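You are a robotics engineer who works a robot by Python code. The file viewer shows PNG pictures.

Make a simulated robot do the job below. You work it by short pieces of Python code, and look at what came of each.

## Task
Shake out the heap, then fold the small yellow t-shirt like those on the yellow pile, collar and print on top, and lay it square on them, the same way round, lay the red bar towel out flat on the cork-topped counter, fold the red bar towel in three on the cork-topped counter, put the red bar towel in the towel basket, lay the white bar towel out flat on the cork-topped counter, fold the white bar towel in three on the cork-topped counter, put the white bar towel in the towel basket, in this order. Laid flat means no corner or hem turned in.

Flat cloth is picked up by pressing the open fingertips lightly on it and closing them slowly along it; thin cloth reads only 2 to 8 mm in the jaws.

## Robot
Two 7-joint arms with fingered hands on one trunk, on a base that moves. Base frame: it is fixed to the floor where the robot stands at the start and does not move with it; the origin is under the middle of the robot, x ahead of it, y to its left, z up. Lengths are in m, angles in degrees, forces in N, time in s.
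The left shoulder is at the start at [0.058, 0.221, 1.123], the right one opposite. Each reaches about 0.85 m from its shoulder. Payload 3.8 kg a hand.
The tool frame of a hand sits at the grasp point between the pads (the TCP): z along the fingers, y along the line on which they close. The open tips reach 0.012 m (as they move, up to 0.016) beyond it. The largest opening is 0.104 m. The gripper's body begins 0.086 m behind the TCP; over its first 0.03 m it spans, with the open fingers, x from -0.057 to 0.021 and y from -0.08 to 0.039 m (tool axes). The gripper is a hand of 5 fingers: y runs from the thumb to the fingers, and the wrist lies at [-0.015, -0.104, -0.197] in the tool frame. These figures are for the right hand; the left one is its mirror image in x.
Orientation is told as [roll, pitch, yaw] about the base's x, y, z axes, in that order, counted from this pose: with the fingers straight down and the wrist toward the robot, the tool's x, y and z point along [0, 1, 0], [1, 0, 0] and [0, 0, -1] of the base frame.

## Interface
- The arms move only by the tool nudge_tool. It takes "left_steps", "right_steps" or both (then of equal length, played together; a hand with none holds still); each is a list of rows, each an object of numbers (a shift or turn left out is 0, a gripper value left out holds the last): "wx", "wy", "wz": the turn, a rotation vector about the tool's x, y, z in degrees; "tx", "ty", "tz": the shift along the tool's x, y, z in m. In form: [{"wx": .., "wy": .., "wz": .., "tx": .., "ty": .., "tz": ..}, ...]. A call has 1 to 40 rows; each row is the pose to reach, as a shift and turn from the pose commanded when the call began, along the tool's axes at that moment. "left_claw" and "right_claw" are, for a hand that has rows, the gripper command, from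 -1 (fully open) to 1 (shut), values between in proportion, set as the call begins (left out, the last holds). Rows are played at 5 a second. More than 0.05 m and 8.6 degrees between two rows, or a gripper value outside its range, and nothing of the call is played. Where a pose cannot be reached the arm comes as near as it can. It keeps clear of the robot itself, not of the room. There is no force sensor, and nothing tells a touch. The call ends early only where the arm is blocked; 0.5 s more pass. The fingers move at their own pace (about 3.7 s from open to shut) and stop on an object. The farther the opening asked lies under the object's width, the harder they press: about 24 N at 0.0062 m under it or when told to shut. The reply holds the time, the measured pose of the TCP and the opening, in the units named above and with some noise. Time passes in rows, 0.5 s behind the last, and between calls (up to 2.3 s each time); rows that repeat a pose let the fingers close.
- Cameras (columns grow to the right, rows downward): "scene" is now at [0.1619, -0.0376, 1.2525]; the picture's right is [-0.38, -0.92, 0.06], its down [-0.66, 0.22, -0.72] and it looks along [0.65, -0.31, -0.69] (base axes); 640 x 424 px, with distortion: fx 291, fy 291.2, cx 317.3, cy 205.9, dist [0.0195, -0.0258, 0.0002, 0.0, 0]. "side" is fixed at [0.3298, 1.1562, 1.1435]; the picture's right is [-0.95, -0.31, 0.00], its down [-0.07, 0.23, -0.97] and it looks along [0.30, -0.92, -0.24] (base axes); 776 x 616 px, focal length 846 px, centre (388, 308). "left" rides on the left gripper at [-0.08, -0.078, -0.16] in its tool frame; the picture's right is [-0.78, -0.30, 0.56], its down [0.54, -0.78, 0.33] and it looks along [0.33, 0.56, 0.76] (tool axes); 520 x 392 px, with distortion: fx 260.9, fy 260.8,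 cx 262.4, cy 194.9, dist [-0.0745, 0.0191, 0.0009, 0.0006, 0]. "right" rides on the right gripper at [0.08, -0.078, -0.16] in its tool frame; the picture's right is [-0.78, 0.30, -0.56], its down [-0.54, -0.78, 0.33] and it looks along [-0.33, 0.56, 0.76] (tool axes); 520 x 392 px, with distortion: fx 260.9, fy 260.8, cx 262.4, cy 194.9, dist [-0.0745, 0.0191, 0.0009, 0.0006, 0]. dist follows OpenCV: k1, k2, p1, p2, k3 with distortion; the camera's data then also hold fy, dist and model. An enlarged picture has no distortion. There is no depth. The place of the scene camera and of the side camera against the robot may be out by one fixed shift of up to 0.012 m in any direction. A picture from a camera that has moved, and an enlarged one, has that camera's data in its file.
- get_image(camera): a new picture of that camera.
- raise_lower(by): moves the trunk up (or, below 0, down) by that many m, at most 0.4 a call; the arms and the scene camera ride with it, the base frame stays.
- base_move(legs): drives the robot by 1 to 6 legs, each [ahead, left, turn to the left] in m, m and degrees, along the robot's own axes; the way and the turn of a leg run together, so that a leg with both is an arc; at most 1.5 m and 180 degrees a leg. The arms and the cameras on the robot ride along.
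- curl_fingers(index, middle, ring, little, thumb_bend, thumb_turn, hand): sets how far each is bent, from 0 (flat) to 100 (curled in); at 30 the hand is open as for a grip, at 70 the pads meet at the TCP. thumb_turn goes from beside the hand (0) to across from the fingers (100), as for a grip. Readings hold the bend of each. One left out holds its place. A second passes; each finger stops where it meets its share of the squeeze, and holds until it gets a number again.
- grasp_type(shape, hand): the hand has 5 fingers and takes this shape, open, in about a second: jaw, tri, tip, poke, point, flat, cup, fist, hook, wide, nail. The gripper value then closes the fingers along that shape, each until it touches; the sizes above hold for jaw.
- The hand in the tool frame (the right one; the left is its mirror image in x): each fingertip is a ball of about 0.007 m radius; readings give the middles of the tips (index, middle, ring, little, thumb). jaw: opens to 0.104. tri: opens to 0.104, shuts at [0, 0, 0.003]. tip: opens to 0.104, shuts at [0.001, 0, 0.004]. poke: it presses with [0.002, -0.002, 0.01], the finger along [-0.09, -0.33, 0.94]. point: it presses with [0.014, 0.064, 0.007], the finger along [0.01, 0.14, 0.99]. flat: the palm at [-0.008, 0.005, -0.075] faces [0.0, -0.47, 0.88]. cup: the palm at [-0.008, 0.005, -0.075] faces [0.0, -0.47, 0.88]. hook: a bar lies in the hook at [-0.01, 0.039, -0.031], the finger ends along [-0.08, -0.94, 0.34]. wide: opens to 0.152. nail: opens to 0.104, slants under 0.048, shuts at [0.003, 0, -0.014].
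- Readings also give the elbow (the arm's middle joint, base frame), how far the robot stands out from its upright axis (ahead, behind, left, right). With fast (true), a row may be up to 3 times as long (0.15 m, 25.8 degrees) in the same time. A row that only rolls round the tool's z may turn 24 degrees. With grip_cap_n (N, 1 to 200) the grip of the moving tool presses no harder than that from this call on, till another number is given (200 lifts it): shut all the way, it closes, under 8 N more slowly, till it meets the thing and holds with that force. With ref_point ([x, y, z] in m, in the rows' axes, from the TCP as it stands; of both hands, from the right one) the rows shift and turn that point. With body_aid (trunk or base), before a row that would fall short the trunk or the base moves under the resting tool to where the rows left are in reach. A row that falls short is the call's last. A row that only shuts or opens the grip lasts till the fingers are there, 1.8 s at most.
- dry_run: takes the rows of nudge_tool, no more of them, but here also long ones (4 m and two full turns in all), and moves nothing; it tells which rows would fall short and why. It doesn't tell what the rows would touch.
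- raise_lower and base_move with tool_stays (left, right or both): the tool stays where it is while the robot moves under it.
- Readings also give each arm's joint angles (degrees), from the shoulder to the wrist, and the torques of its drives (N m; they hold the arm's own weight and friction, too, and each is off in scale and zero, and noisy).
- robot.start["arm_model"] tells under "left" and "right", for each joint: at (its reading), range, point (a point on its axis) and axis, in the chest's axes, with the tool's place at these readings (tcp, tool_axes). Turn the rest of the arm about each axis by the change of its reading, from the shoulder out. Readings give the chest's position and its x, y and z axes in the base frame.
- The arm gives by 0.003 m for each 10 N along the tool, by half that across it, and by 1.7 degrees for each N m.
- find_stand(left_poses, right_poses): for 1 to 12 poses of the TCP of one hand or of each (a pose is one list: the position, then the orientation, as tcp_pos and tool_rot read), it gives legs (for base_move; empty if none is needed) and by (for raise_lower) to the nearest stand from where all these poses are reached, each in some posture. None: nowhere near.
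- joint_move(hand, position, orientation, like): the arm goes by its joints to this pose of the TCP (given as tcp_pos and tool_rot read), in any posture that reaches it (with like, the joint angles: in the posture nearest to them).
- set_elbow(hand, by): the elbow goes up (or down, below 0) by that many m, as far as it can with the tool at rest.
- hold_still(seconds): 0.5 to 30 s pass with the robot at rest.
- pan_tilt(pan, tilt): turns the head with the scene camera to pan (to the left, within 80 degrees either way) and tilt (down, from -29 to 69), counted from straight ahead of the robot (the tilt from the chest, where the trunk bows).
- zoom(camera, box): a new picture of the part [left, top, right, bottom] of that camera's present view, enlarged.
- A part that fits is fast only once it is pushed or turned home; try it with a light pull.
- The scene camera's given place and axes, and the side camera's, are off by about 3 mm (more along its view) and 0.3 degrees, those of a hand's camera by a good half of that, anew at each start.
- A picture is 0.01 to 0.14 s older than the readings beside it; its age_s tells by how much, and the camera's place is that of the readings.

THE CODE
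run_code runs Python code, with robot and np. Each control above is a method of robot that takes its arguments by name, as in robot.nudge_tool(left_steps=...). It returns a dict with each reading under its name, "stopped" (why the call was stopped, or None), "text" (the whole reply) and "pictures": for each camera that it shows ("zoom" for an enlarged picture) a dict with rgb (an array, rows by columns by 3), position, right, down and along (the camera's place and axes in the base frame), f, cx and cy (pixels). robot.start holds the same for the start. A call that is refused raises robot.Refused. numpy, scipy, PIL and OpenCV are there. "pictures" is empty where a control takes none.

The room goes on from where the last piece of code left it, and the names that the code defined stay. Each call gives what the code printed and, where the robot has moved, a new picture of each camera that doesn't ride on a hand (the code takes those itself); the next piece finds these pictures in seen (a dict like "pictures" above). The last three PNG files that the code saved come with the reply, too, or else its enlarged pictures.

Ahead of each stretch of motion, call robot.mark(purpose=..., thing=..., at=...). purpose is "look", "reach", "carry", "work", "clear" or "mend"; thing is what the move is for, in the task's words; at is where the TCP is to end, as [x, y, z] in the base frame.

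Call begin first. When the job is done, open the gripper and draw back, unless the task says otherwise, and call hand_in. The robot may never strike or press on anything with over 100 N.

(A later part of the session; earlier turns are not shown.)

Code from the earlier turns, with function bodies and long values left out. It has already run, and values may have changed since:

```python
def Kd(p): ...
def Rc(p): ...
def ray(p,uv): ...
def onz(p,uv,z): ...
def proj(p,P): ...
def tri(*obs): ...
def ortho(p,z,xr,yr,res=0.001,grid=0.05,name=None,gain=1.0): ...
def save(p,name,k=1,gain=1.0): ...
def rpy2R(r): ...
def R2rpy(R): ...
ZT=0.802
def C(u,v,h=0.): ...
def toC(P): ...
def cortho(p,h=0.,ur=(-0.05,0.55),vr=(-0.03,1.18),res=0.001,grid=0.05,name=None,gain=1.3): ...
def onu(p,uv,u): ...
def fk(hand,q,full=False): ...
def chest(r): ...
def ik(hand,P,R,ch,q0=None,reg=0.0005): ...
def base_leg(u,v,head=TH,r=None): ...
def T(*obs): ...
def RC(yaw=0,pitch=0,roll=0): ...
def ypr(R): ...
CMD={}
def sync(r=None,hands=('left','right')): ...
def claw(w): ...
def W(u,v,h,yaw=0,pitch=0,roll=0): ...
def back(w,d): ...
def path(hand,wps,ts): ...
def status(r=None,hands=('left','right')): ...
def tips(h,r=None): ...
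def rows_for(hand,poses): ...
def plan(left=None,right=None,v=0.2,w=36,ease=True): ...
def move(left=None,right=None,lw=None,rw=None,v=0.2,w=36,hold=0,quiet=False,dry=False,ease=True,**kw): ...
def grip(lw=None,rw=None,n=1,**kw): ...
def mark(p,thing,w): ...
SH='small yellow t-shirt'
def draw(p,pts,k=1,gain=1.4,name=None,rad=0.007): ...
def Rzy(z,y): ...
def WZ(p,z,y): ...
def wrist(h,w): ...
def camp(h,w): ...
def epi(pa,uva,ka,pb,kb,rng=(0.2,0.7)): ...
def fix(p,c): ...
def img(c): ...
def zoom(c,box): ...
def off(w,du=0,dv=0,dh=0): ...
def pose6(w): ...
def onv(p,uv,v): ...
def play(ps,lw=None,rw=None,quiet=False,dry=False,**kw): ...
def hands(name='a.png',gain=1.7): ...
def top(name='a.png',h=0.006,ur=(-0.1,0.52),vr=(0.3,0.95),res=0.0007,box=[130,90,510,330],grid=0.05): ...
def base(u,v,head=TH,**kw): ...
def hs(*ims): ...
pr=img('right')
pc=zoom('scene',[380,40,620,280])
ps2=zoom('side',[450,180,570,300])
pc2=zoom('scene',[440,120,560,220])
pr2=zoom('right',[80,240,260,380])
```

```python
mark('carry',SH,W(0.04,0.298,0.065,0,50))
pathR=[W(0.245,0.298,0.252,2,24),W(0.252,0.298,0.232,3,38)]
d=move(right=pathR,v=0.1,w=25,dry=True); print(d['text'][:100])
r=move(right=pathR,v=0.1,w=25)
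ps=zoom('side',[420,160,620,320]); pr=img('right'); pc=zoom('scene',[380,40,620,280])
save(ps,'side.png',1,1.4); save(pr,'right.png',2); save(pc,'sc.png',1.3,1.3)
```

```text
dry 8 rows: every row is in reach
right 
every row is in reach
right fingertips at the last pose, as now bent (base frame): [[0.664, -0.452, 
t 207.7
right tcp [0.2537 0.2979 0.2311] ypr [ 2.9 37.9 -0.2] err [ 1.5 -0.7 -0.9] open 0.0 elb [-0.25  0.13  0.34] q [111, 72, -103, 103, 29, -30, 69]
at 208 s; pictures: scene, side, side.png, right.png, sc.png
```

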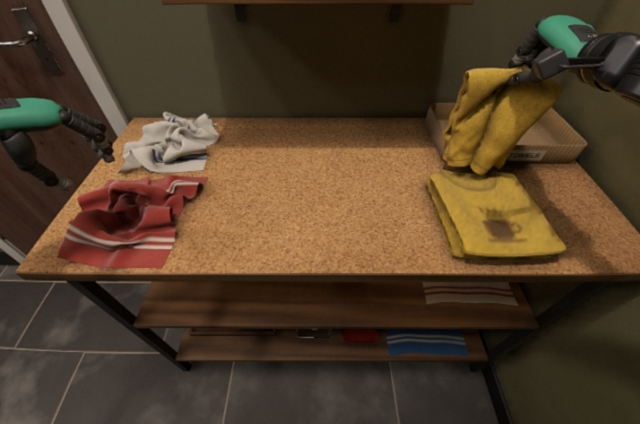

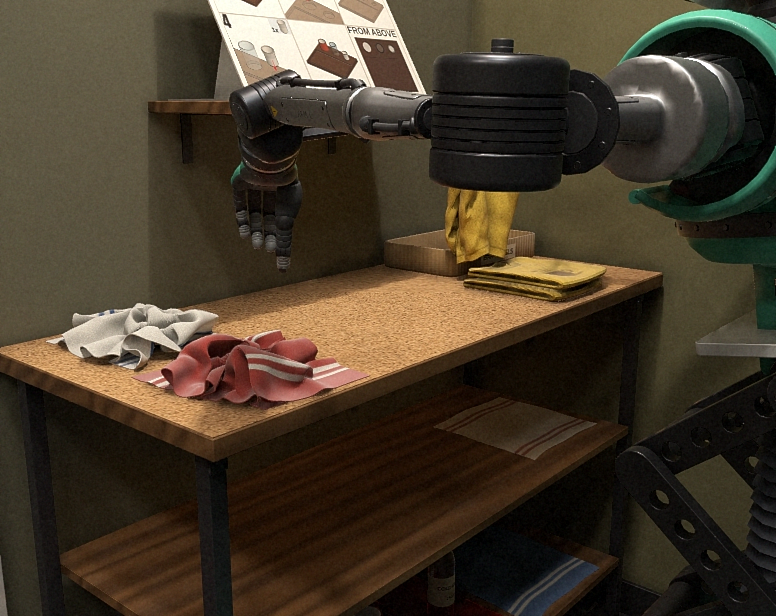

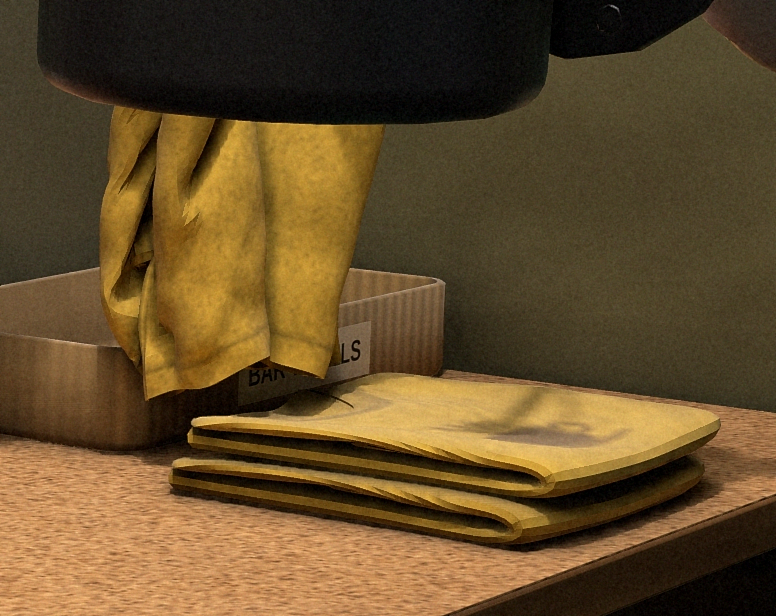

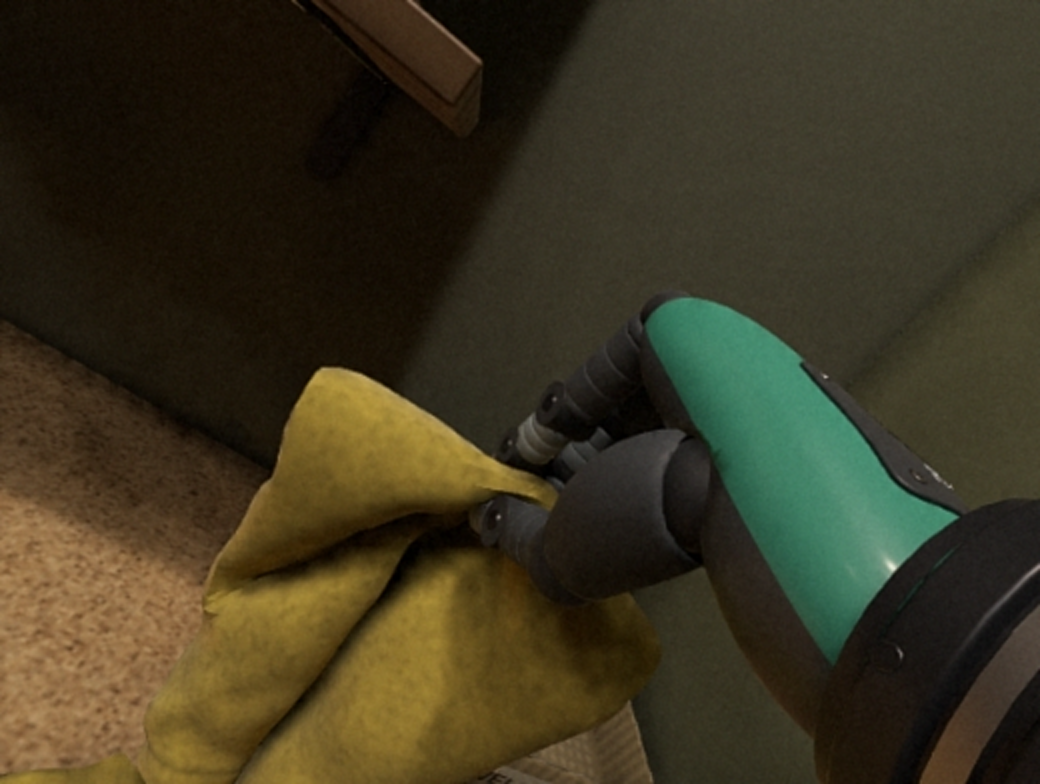

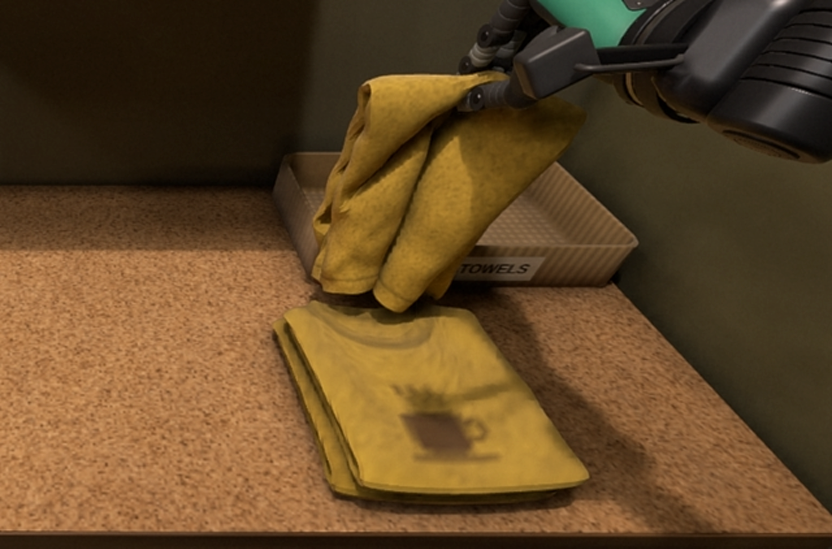

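```python
pathR=[W(0.256,0.298,0.207,3,42),W(0.225,0.298,0.186,3,45),W(0.17,0.298,0.162,2,48),W(0.12,0.298,0.128,2,50),W(0.078,0.297,0.095,2,50)]
d=move(right=pathR+[W(0.037,0.297,0.062,2,50)],v=0.09,w=25,dry=True); print(d['text'][:100])
assert 'every row' in d['text']
r=move(right=pathR,v=0.09,w=25)
ps=zoom('side',[440,180,640,330]); pr=img('right'); pc=zoom('scene',[380,100,620,300])
save(ps,'side.png',1,1.4); save(pr,'right.png',2); save(pc,'sc.png',1.3,1.3)
```

```text
dry 18 rows: every row is in reach
right 
every row is in reach
right fingertips at the last pose, as now bent (base frame): [[0.467, -0.369, 
t 211.7
right tcp [0.0795 0.2972 0.0937] ypr [ 1.5 49.7  0.4] err [ 1.5 -0.4 -1.3] open 0.0 elb [-0.36  0.11  0.32] q [75, 95, -103, 130, -52, -46, 130]
at 212 s; pictures: scene, side, side.png, right.png, sc.png
```

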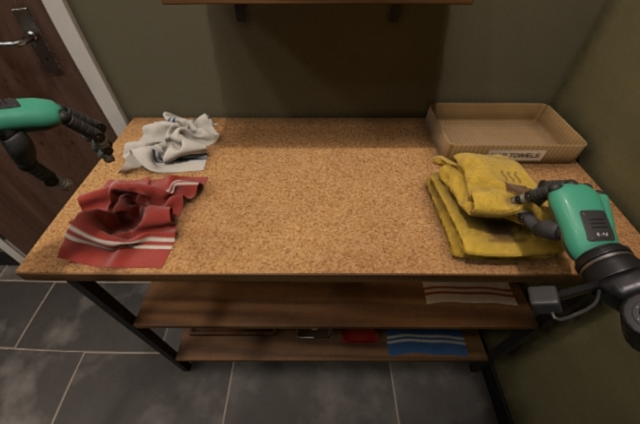

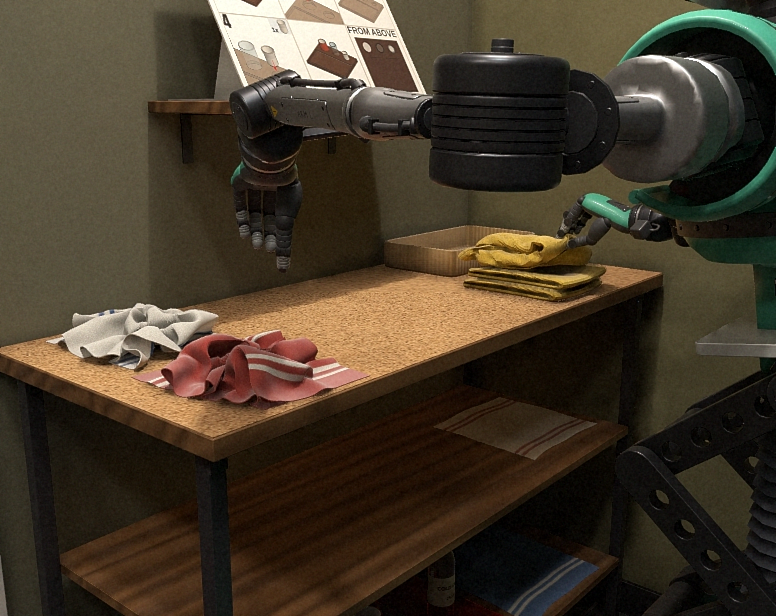

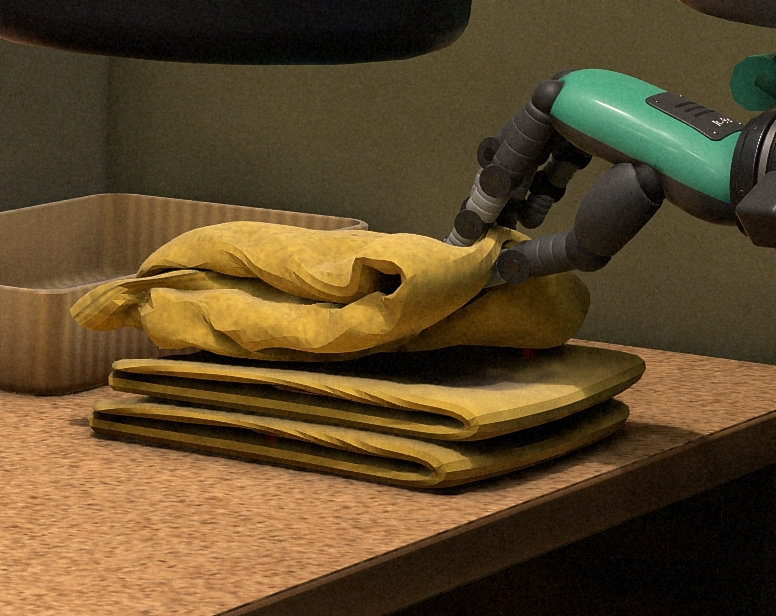

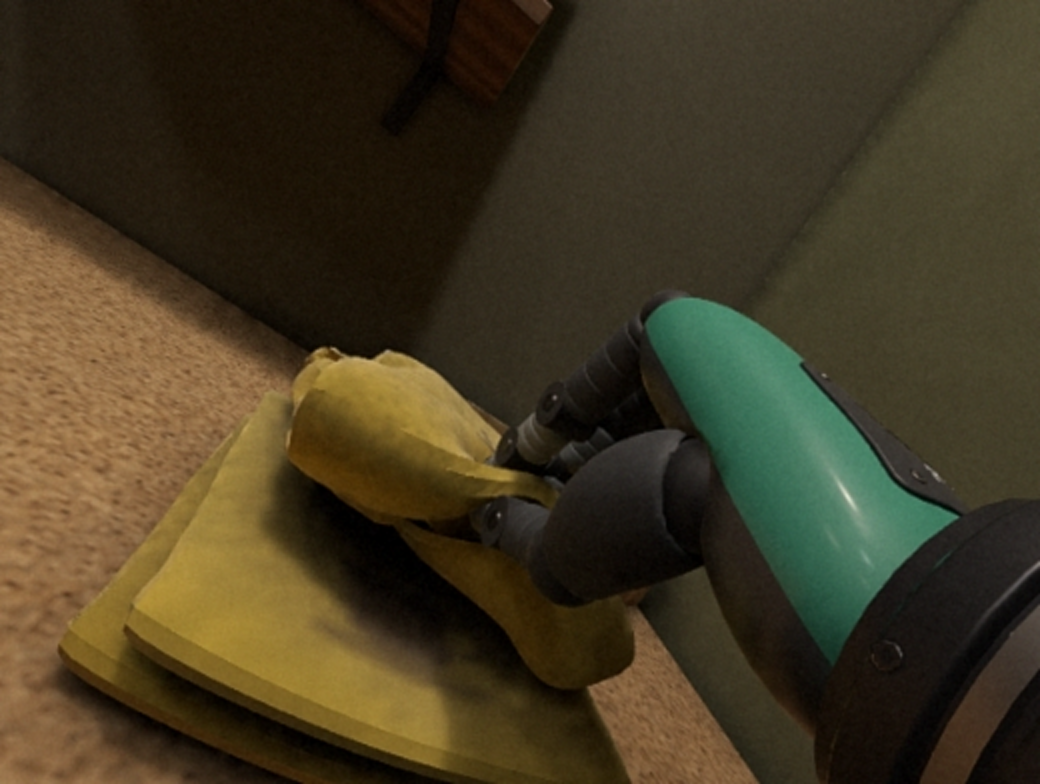

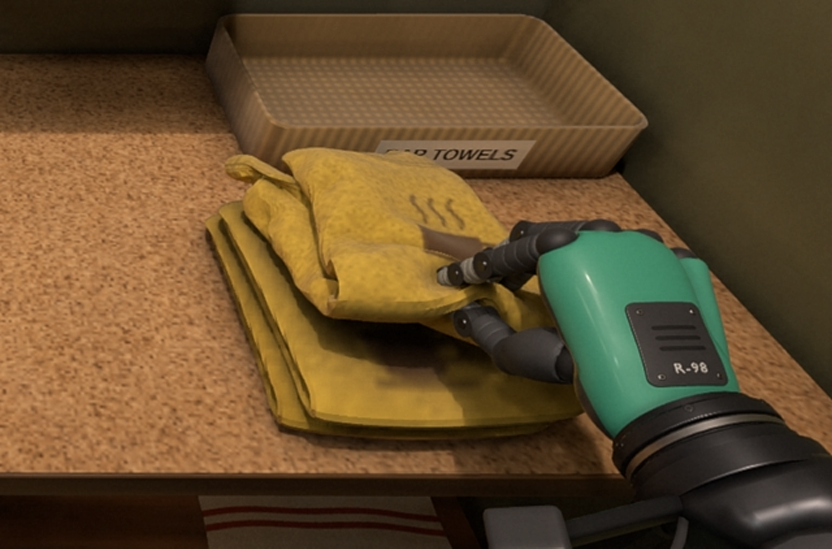

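```python
pc3=zoom('scene',[420,130,580,260]); save(pc3,'sc.png',1.6,1.3)
ps3=zoom('side',[450,205,610,310]); save(ps3,'side.png',1.4,1.4)
print('tip far left',T((ps,(72,315),1),(pc,(226,166),1.3)))
print('near-left top',T((ps,(398,270),1),(pc,(335,280),1.3)))
print('shoulder left',T((ps,(138,272),1),(pc,(283,157),1.3)))
cortho(pc3,0.08,ur=(-0.05,0.35),vr=(0.1,0.5),res=0.0005,name='a.png',grid=0.02)
```

```text
tip far left (array([0.2444, 0.38  , 0.0574]), [0.0013, 0.0013])
near-left top (array([0.0762, 0.3685, 0.0987]), [0.0028, 0.0028])
shoulder left (array([0.2311, 0.3452, 0.076 ]), [0.0007, 0.0007])
at 212 s; pictures: sc.png, side.png, a.png
```

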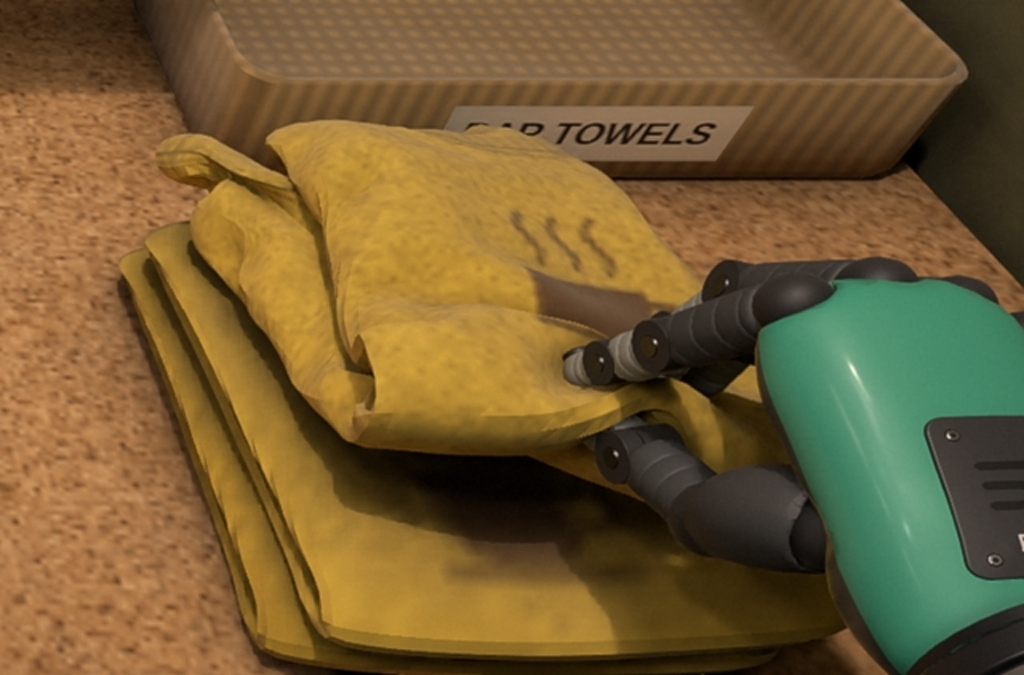

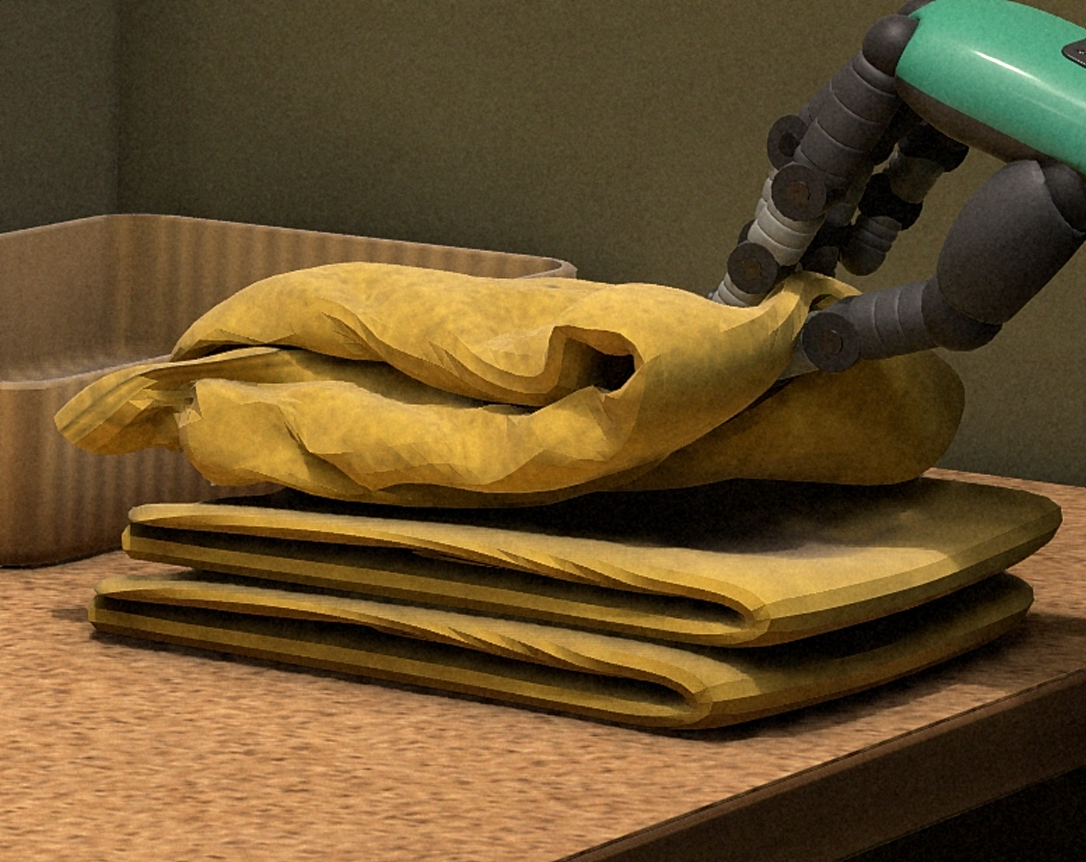

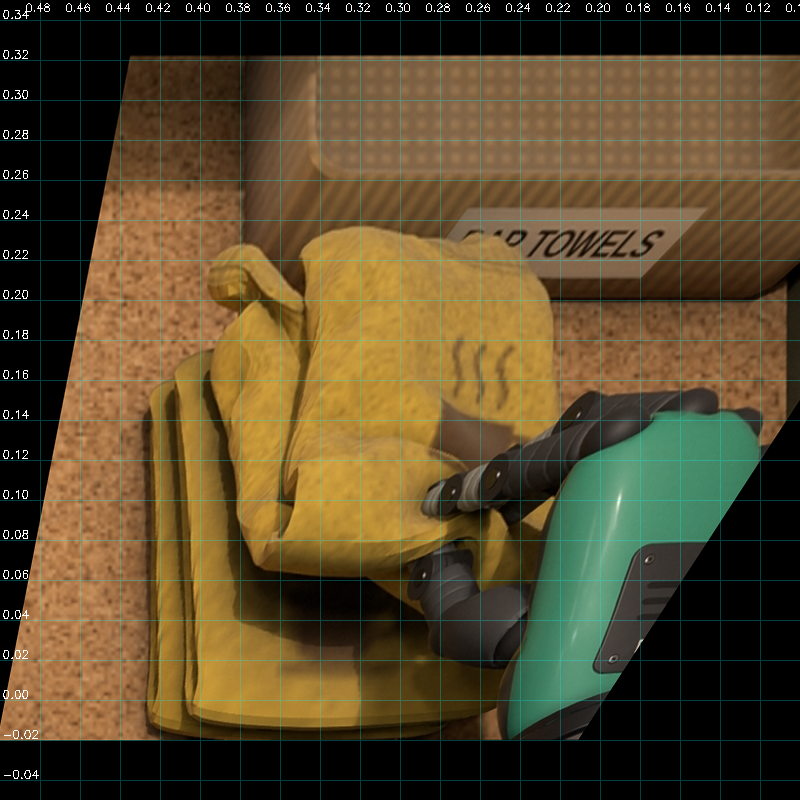

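```python
pathR=[W(0.052,0.302,0.080,2,50),W(0.034,0.304,0.064,2,50)]
d=move(right=pathR,v=0.06,w=25,dry=True); print(d['text'][:100])
assert 'every row' in d['text']
r=move(right=pathR,v=0.06,w=25)
pc3=zoom('scene',[420,130,580,270]); save(pc3,'sc.png',1.6,1.3)
ps3=zoom('side',[450,205,620,315]); save(ps3,'side.png',1.4,1.4)
cortho(pc3,0.075,ur=(-0.05,0.35),vr=(0.1,0.5),res=0.0005,name='a.png',grid=0.02)
```

```text
dry 6 rows: every row is in reach
right 
every row is in reach
right fingertips at the last pose, as now bent (base frame): [[0.466, -0.362, 
t 213.5
right tcp [0.0359 0.304  0.0641] ypr [ 2.1 49.9 -0.4] err [ 1.7 -0.7  0.1] open 0.0 elb [-0.38  0.11  0.31] q [76, 97, -115, 133, -62, -53, 133]
at 214 s; pictures: scene, side, sc.png, side.png, a.png
```

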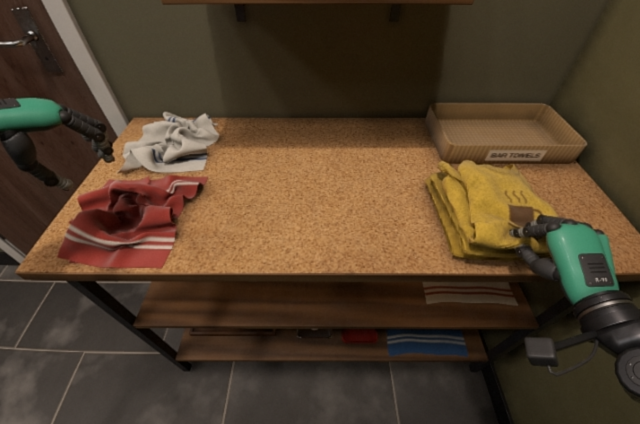

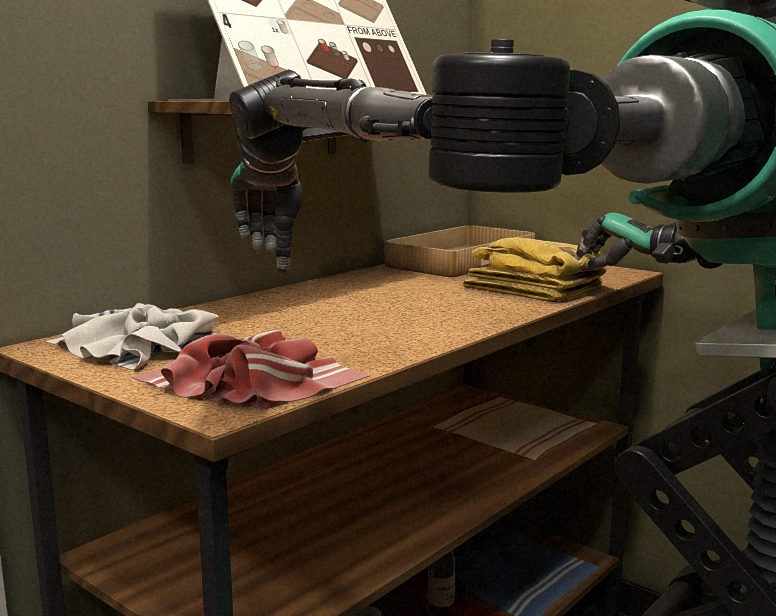

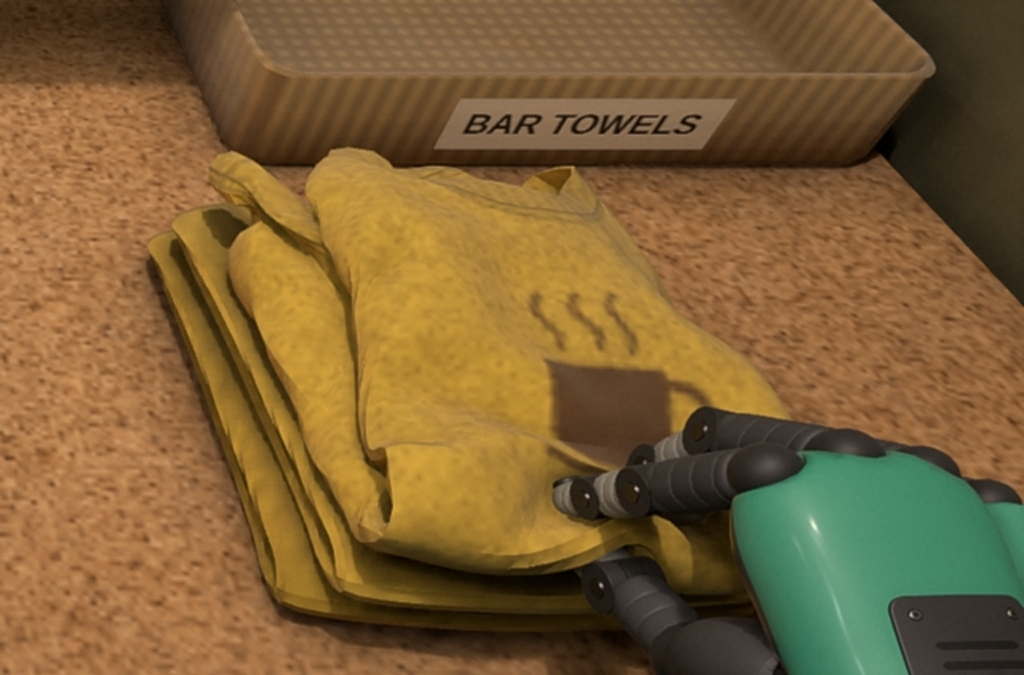

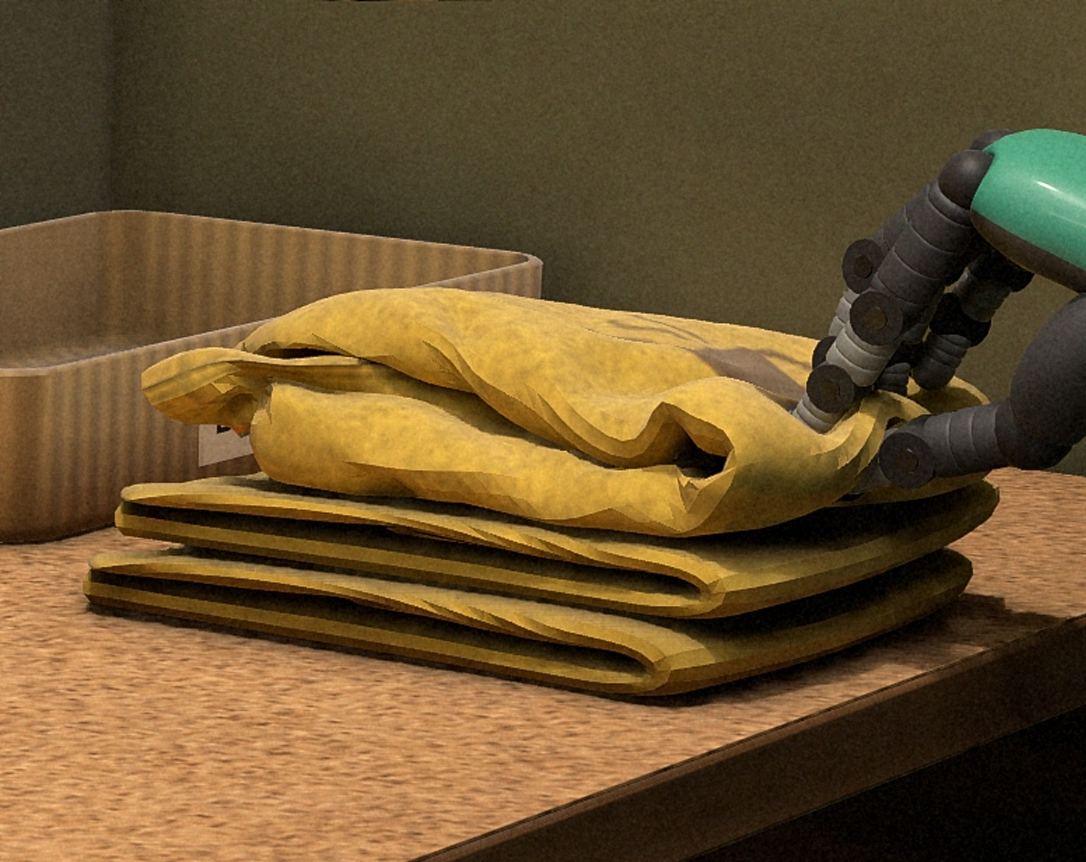

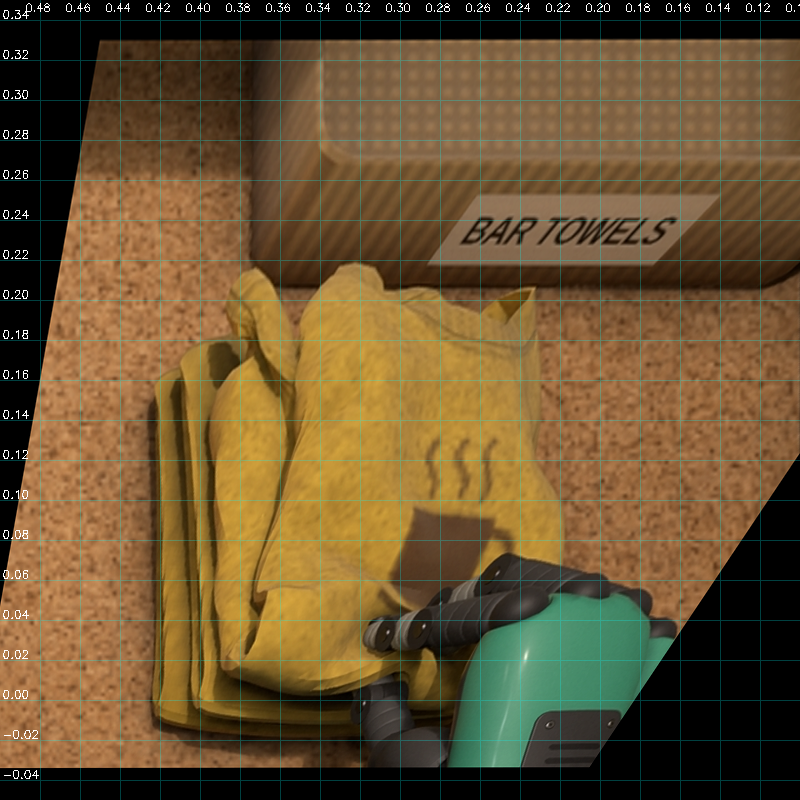

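```python
wend=W(-0.03,0.30,0.125,0,40)
mark('clear',SH,wend)
w0=CMD['right']
seq=[w0,W(0.033,0.304,0.065,2,50),W(0.031,0.304,0.067,2,50),W(0.027,0.304,0.069,2,50),W(0.018,0.304,0.073,2,49),W(0.004,0.304,0.081,2,48),W(-0.010,0.303,0.094,1,46),W(-0.022,0.301,0.110,0,43),wend]
d=play({'right':seq},rw=0.04,dry=True); print(d['text'][:100])
assert 'every row' in d['text']
r=play({'right':seq},rw=0.04)
pc3=zoom('scene',[420,130,580,270]); save(pc3,'sc.png',1.6,1.3)
ps3=zoom('side',[450,205,620,315]); save(ps3,'side.png',1.4,1.4)
pr=img('right'); save(pr,'right.png',2,1.2)
```

```text
dry 9 rows: right hand would fall short: row 8, 9 (row 8: joint 4 at its end (1 is at the shoulder); short by 0.023 m and 3.0 degrees; the last pose is in reach with the trunk moved by 0.05 m; with body_aid the robot looks for a place from which the rows are in reach)
right 
right hand would fall short: row 8, 9 (row 8: joint 4 at its end (1 is at the shoulder); short by 0.
Traceback (most recent call last):
  File "code89", line 6, in <module>
    assert 'every row' in d['text']
           ^^^^^^^^^^^^^^^^^^^^^^^^
AssertionError
at 214 s; pictures: scene, side
```

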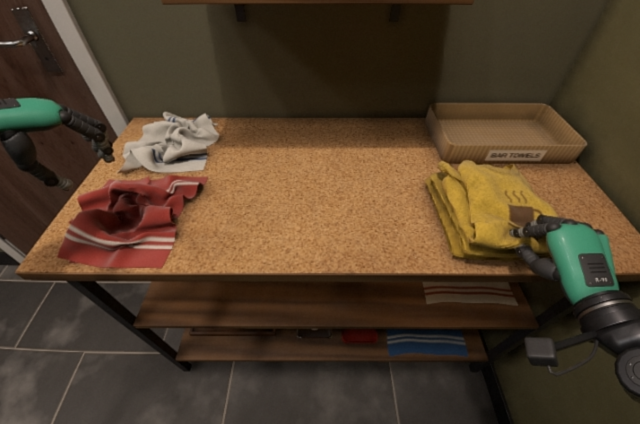

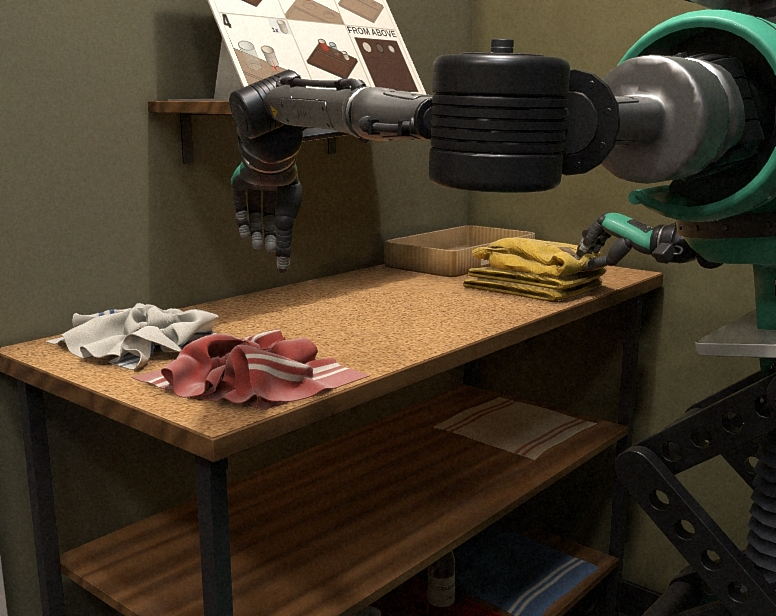

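```python
wend=W(0.022,0.29,0.135,0,22)
mark('clear',SH,wend)
seq=[w0,W(0.033,0.304,0.065,2,50),W(0.031,0.304,0.067,2,50),W(0.026,0.304,0.069,2,49),W(0.018,0.304,0.074,2,46),W(0.012,0.303,0.084,2,41),W(0.012,0.300,0.100,1,35),W(0.016,0.295,0.120,0,28),wend]
d=play({'right':seq},rw=0.04,dry=True); print(d['text'][:100])
assert 'every row' in d['text']
r=play({'right':seq},rw=0.04)
pc3=zoom('scene',[420,130,580,270]); save(pc3,'sc.png',1.6,1.3)
ps3=zoom('side',[450,205,620,315]); save(ps3,'side.png',1.4,1.4)
pr=img('right'); save(pr,'right.png',2,1.2)
```

```text
dry 9 rows: right hand would fall short: row 7, 8, 9 (row 7: joint 4 at its end (1 is at the shoulder); short by 0.005 m and 2.0 degrees; another posture of the arm reaches the last pose; with body_aid the robot looks for a place from which the rows are in reach)
right 
right hand would fall short: row 7, 8, 9 (row 7: joint 4 at its end (1 is at the shoulder); short by
Traceback (most recent call last):
  File "code90", line 5, in <module>
    assert 'every row' in d['text']
           ^^^^^^^^^^^^^^^^^^^^^^^^
AssertionError
at 214 s; pictures: scene, side
```

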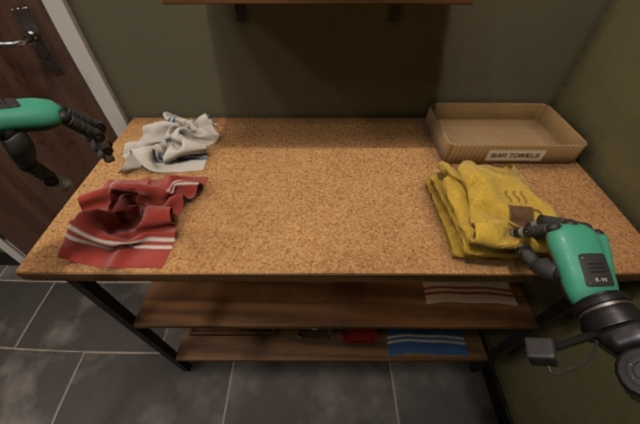

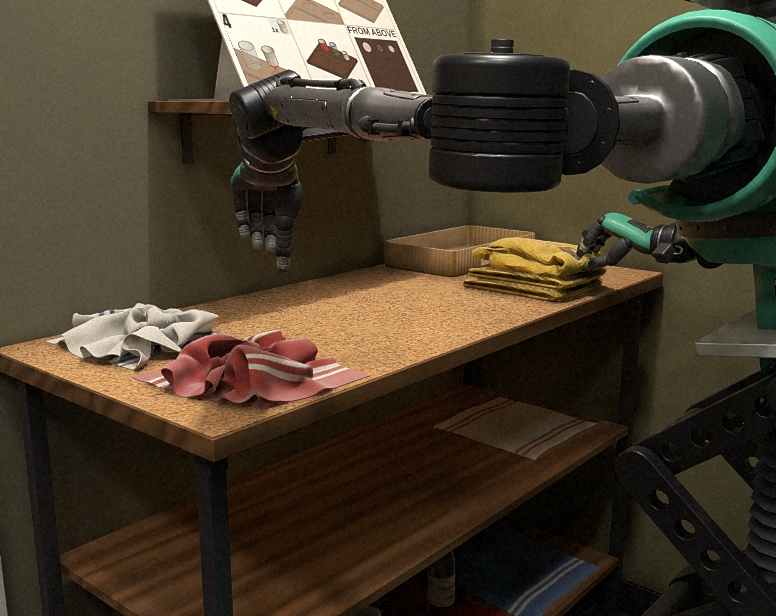

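```python
wend=W(0.022,0.275,0.135,22,24)
mark('clear',SH,wend)
seq=[w0,W(0.033,0.304,0.065,2,50),W(0.031,0.304,0.067,2,50),W(0.026,0.304,0.069,3,49),W(0.018,0.303,0.074,6,46),W(0.012,0.300,0.084,10,41),W(0.012,0.293,0.100,15,35),W(0.016,0.284,0.120,19,29),wend]
d=play({'right':seq},rw=0.04,dry=True); print(d['text'][:100])
assert 'every row' in d['text']
r=play({'right':seq},rw=0.04)
pc3=zoom('scene',[420,130,580,270]); save(pc3,'sc.png',1.6,1.3)
ps3=zoom('side',[450,205,620,315]); save(ps3,'side.png',1.4,1.4)
pr=img('right'); save(pr,'right.png',2,1.2)
```

```text
dry 9 rows: every row is in reach
right 
every row is in reach
right fingertips at the last pose, as now bent (base frame): [[0.441, -0.382, 
t 216.9
right tcp [0.0231 0.275  0.1337] ypr [22.  23.6  0.2] err [ 1.  -0.4 -1.3] open 0.0382 elb [-0.42  0.13  0.42] q [49, 117, -60, 131, -32, 4, 125]
at 217 s; pictures: scene, side, sc.png, side.png, right.png
```

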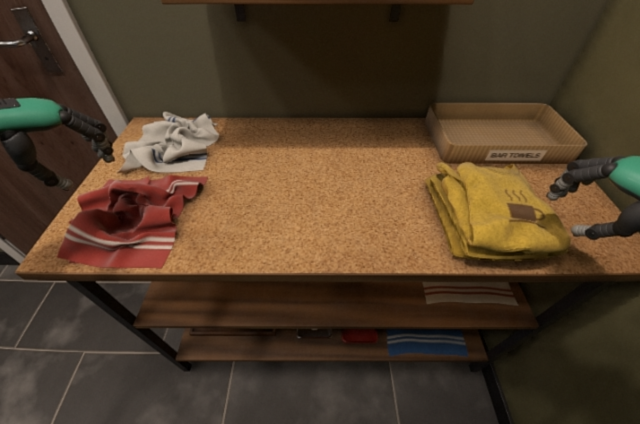

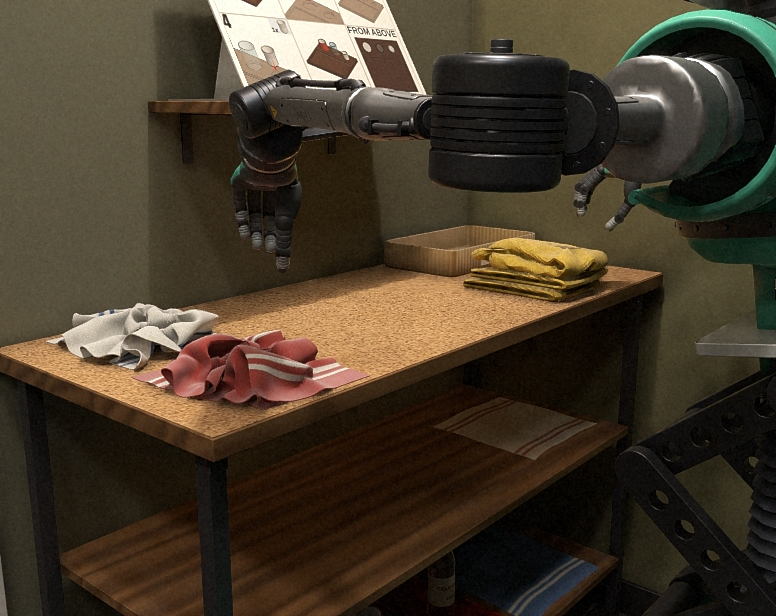

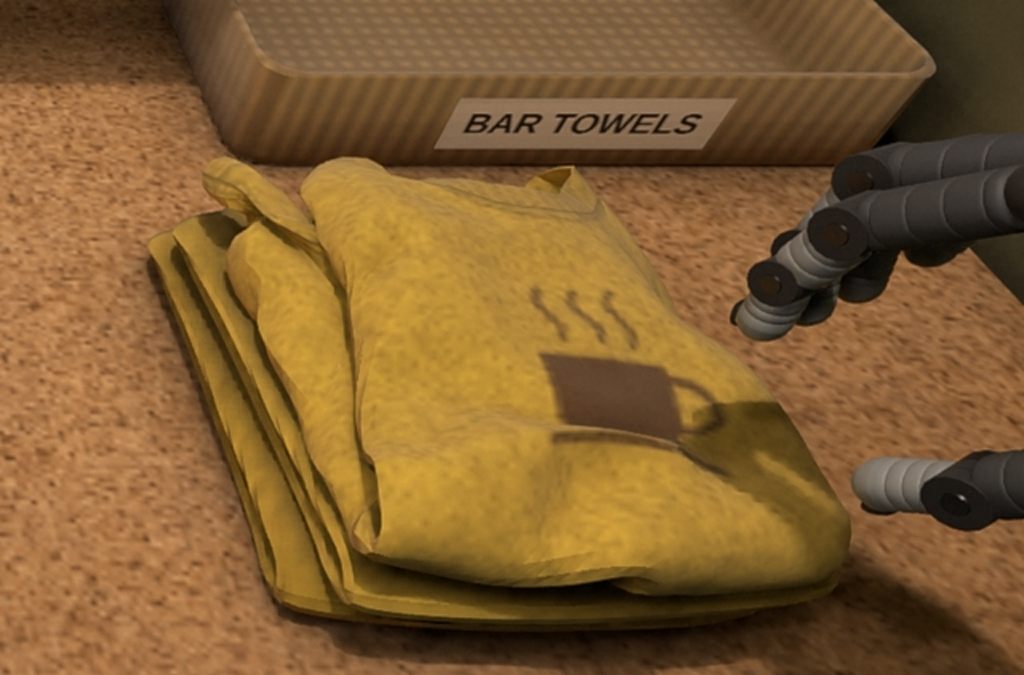

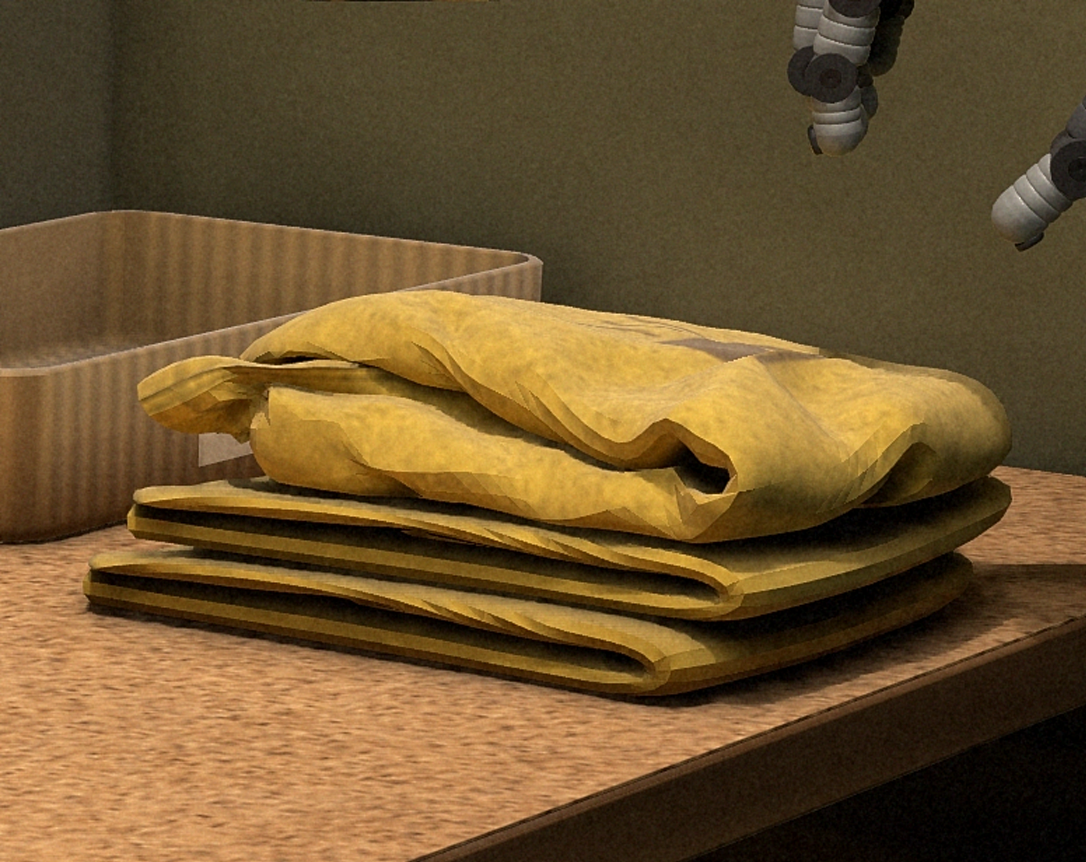

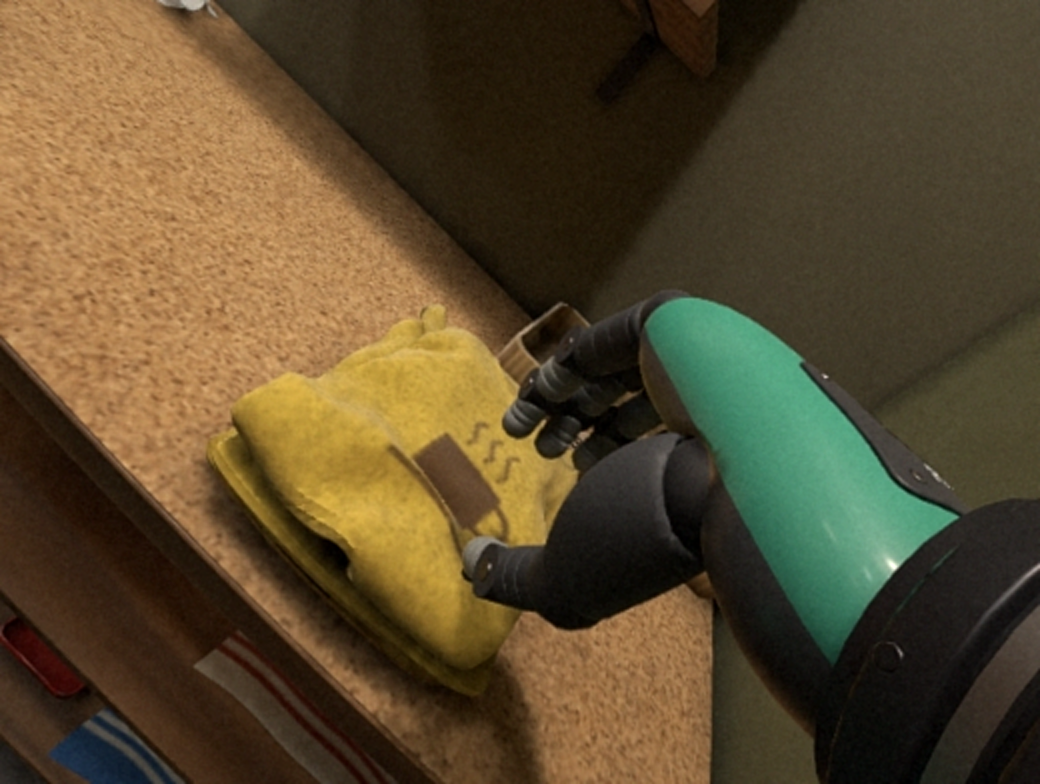

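```python
pr3=zoom('right',[90,130,310,370]); save(pr3,'right.png',2,1.3)
pc4=zoom('scene',[430,150,580,270]); save(pc4,'sc.png',1.8,1.3)
print('cup TL',T((pc3,(541,354),1.6),(pr,(447,434),2)))
print('cup TR',T((pc3,(668,367),1.6),(pr,(499,500),2)))
print('steam mid top',T((pc3,(571,291),1.6),(pr,(503,444),2)))
print('cuff tip',T((pc3,(207,172),1.6),(ps3,(138,388),1.4)))
print('near-left',T((pc3,(358,545),1.6),(ps3,(690,535),1.4)))
print('left top corner',T((pc3,(372,460),1.6),(ps3,(668,420),1.4)))
print('left shoulder',T((pc3,(302,190),1.6),(ps3,(243,355),1.4)))
print('hem left far',T((pc3,(245,230),1.6),(ps3,(268,392),1.4)))
print('right near',T((pc3,(848,545),1.6),(pr,(470,665),2)))
cortho(pc4,0.07,ur=(-0.05,0.3),vr=(0.15,0.45),res=0.0004,name='a.png',grid=0.02)
```

```text
cup TL (array([0.0809, 0.3088, 0.0885]), [0.0039, 0.0039])
cup TR (array([0.0752, 0.2669, 0.0874]), [0.0043, 0.0043])
steam mid top (array([0.1132, 0.2836, 0.087 ]), [0.0045, 0.0045])
cuff tip (array([0.2129, 0.3822, 0.0679]), [0.0017, 0.0017])
near-left (array([0.0358, 0.3724, 0.0469]), [0.002, 0.002])
left top corner (array([0.0453, 0.3752, 0.0789]), [0.0005, 0.0005])
left shoulder (array([0.1965, 0.3502, 0.0742]), [0.0036, 0.0036])
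hem left far (array([0.1705, 0.3795, 0.0719]), [0.0008, 0.0008])
right near (array([0.0063, 0.2356, 0.0757]), [0.0058, 0.0058])
at 217 s; pictures: right.png, sc.png, a.png
```

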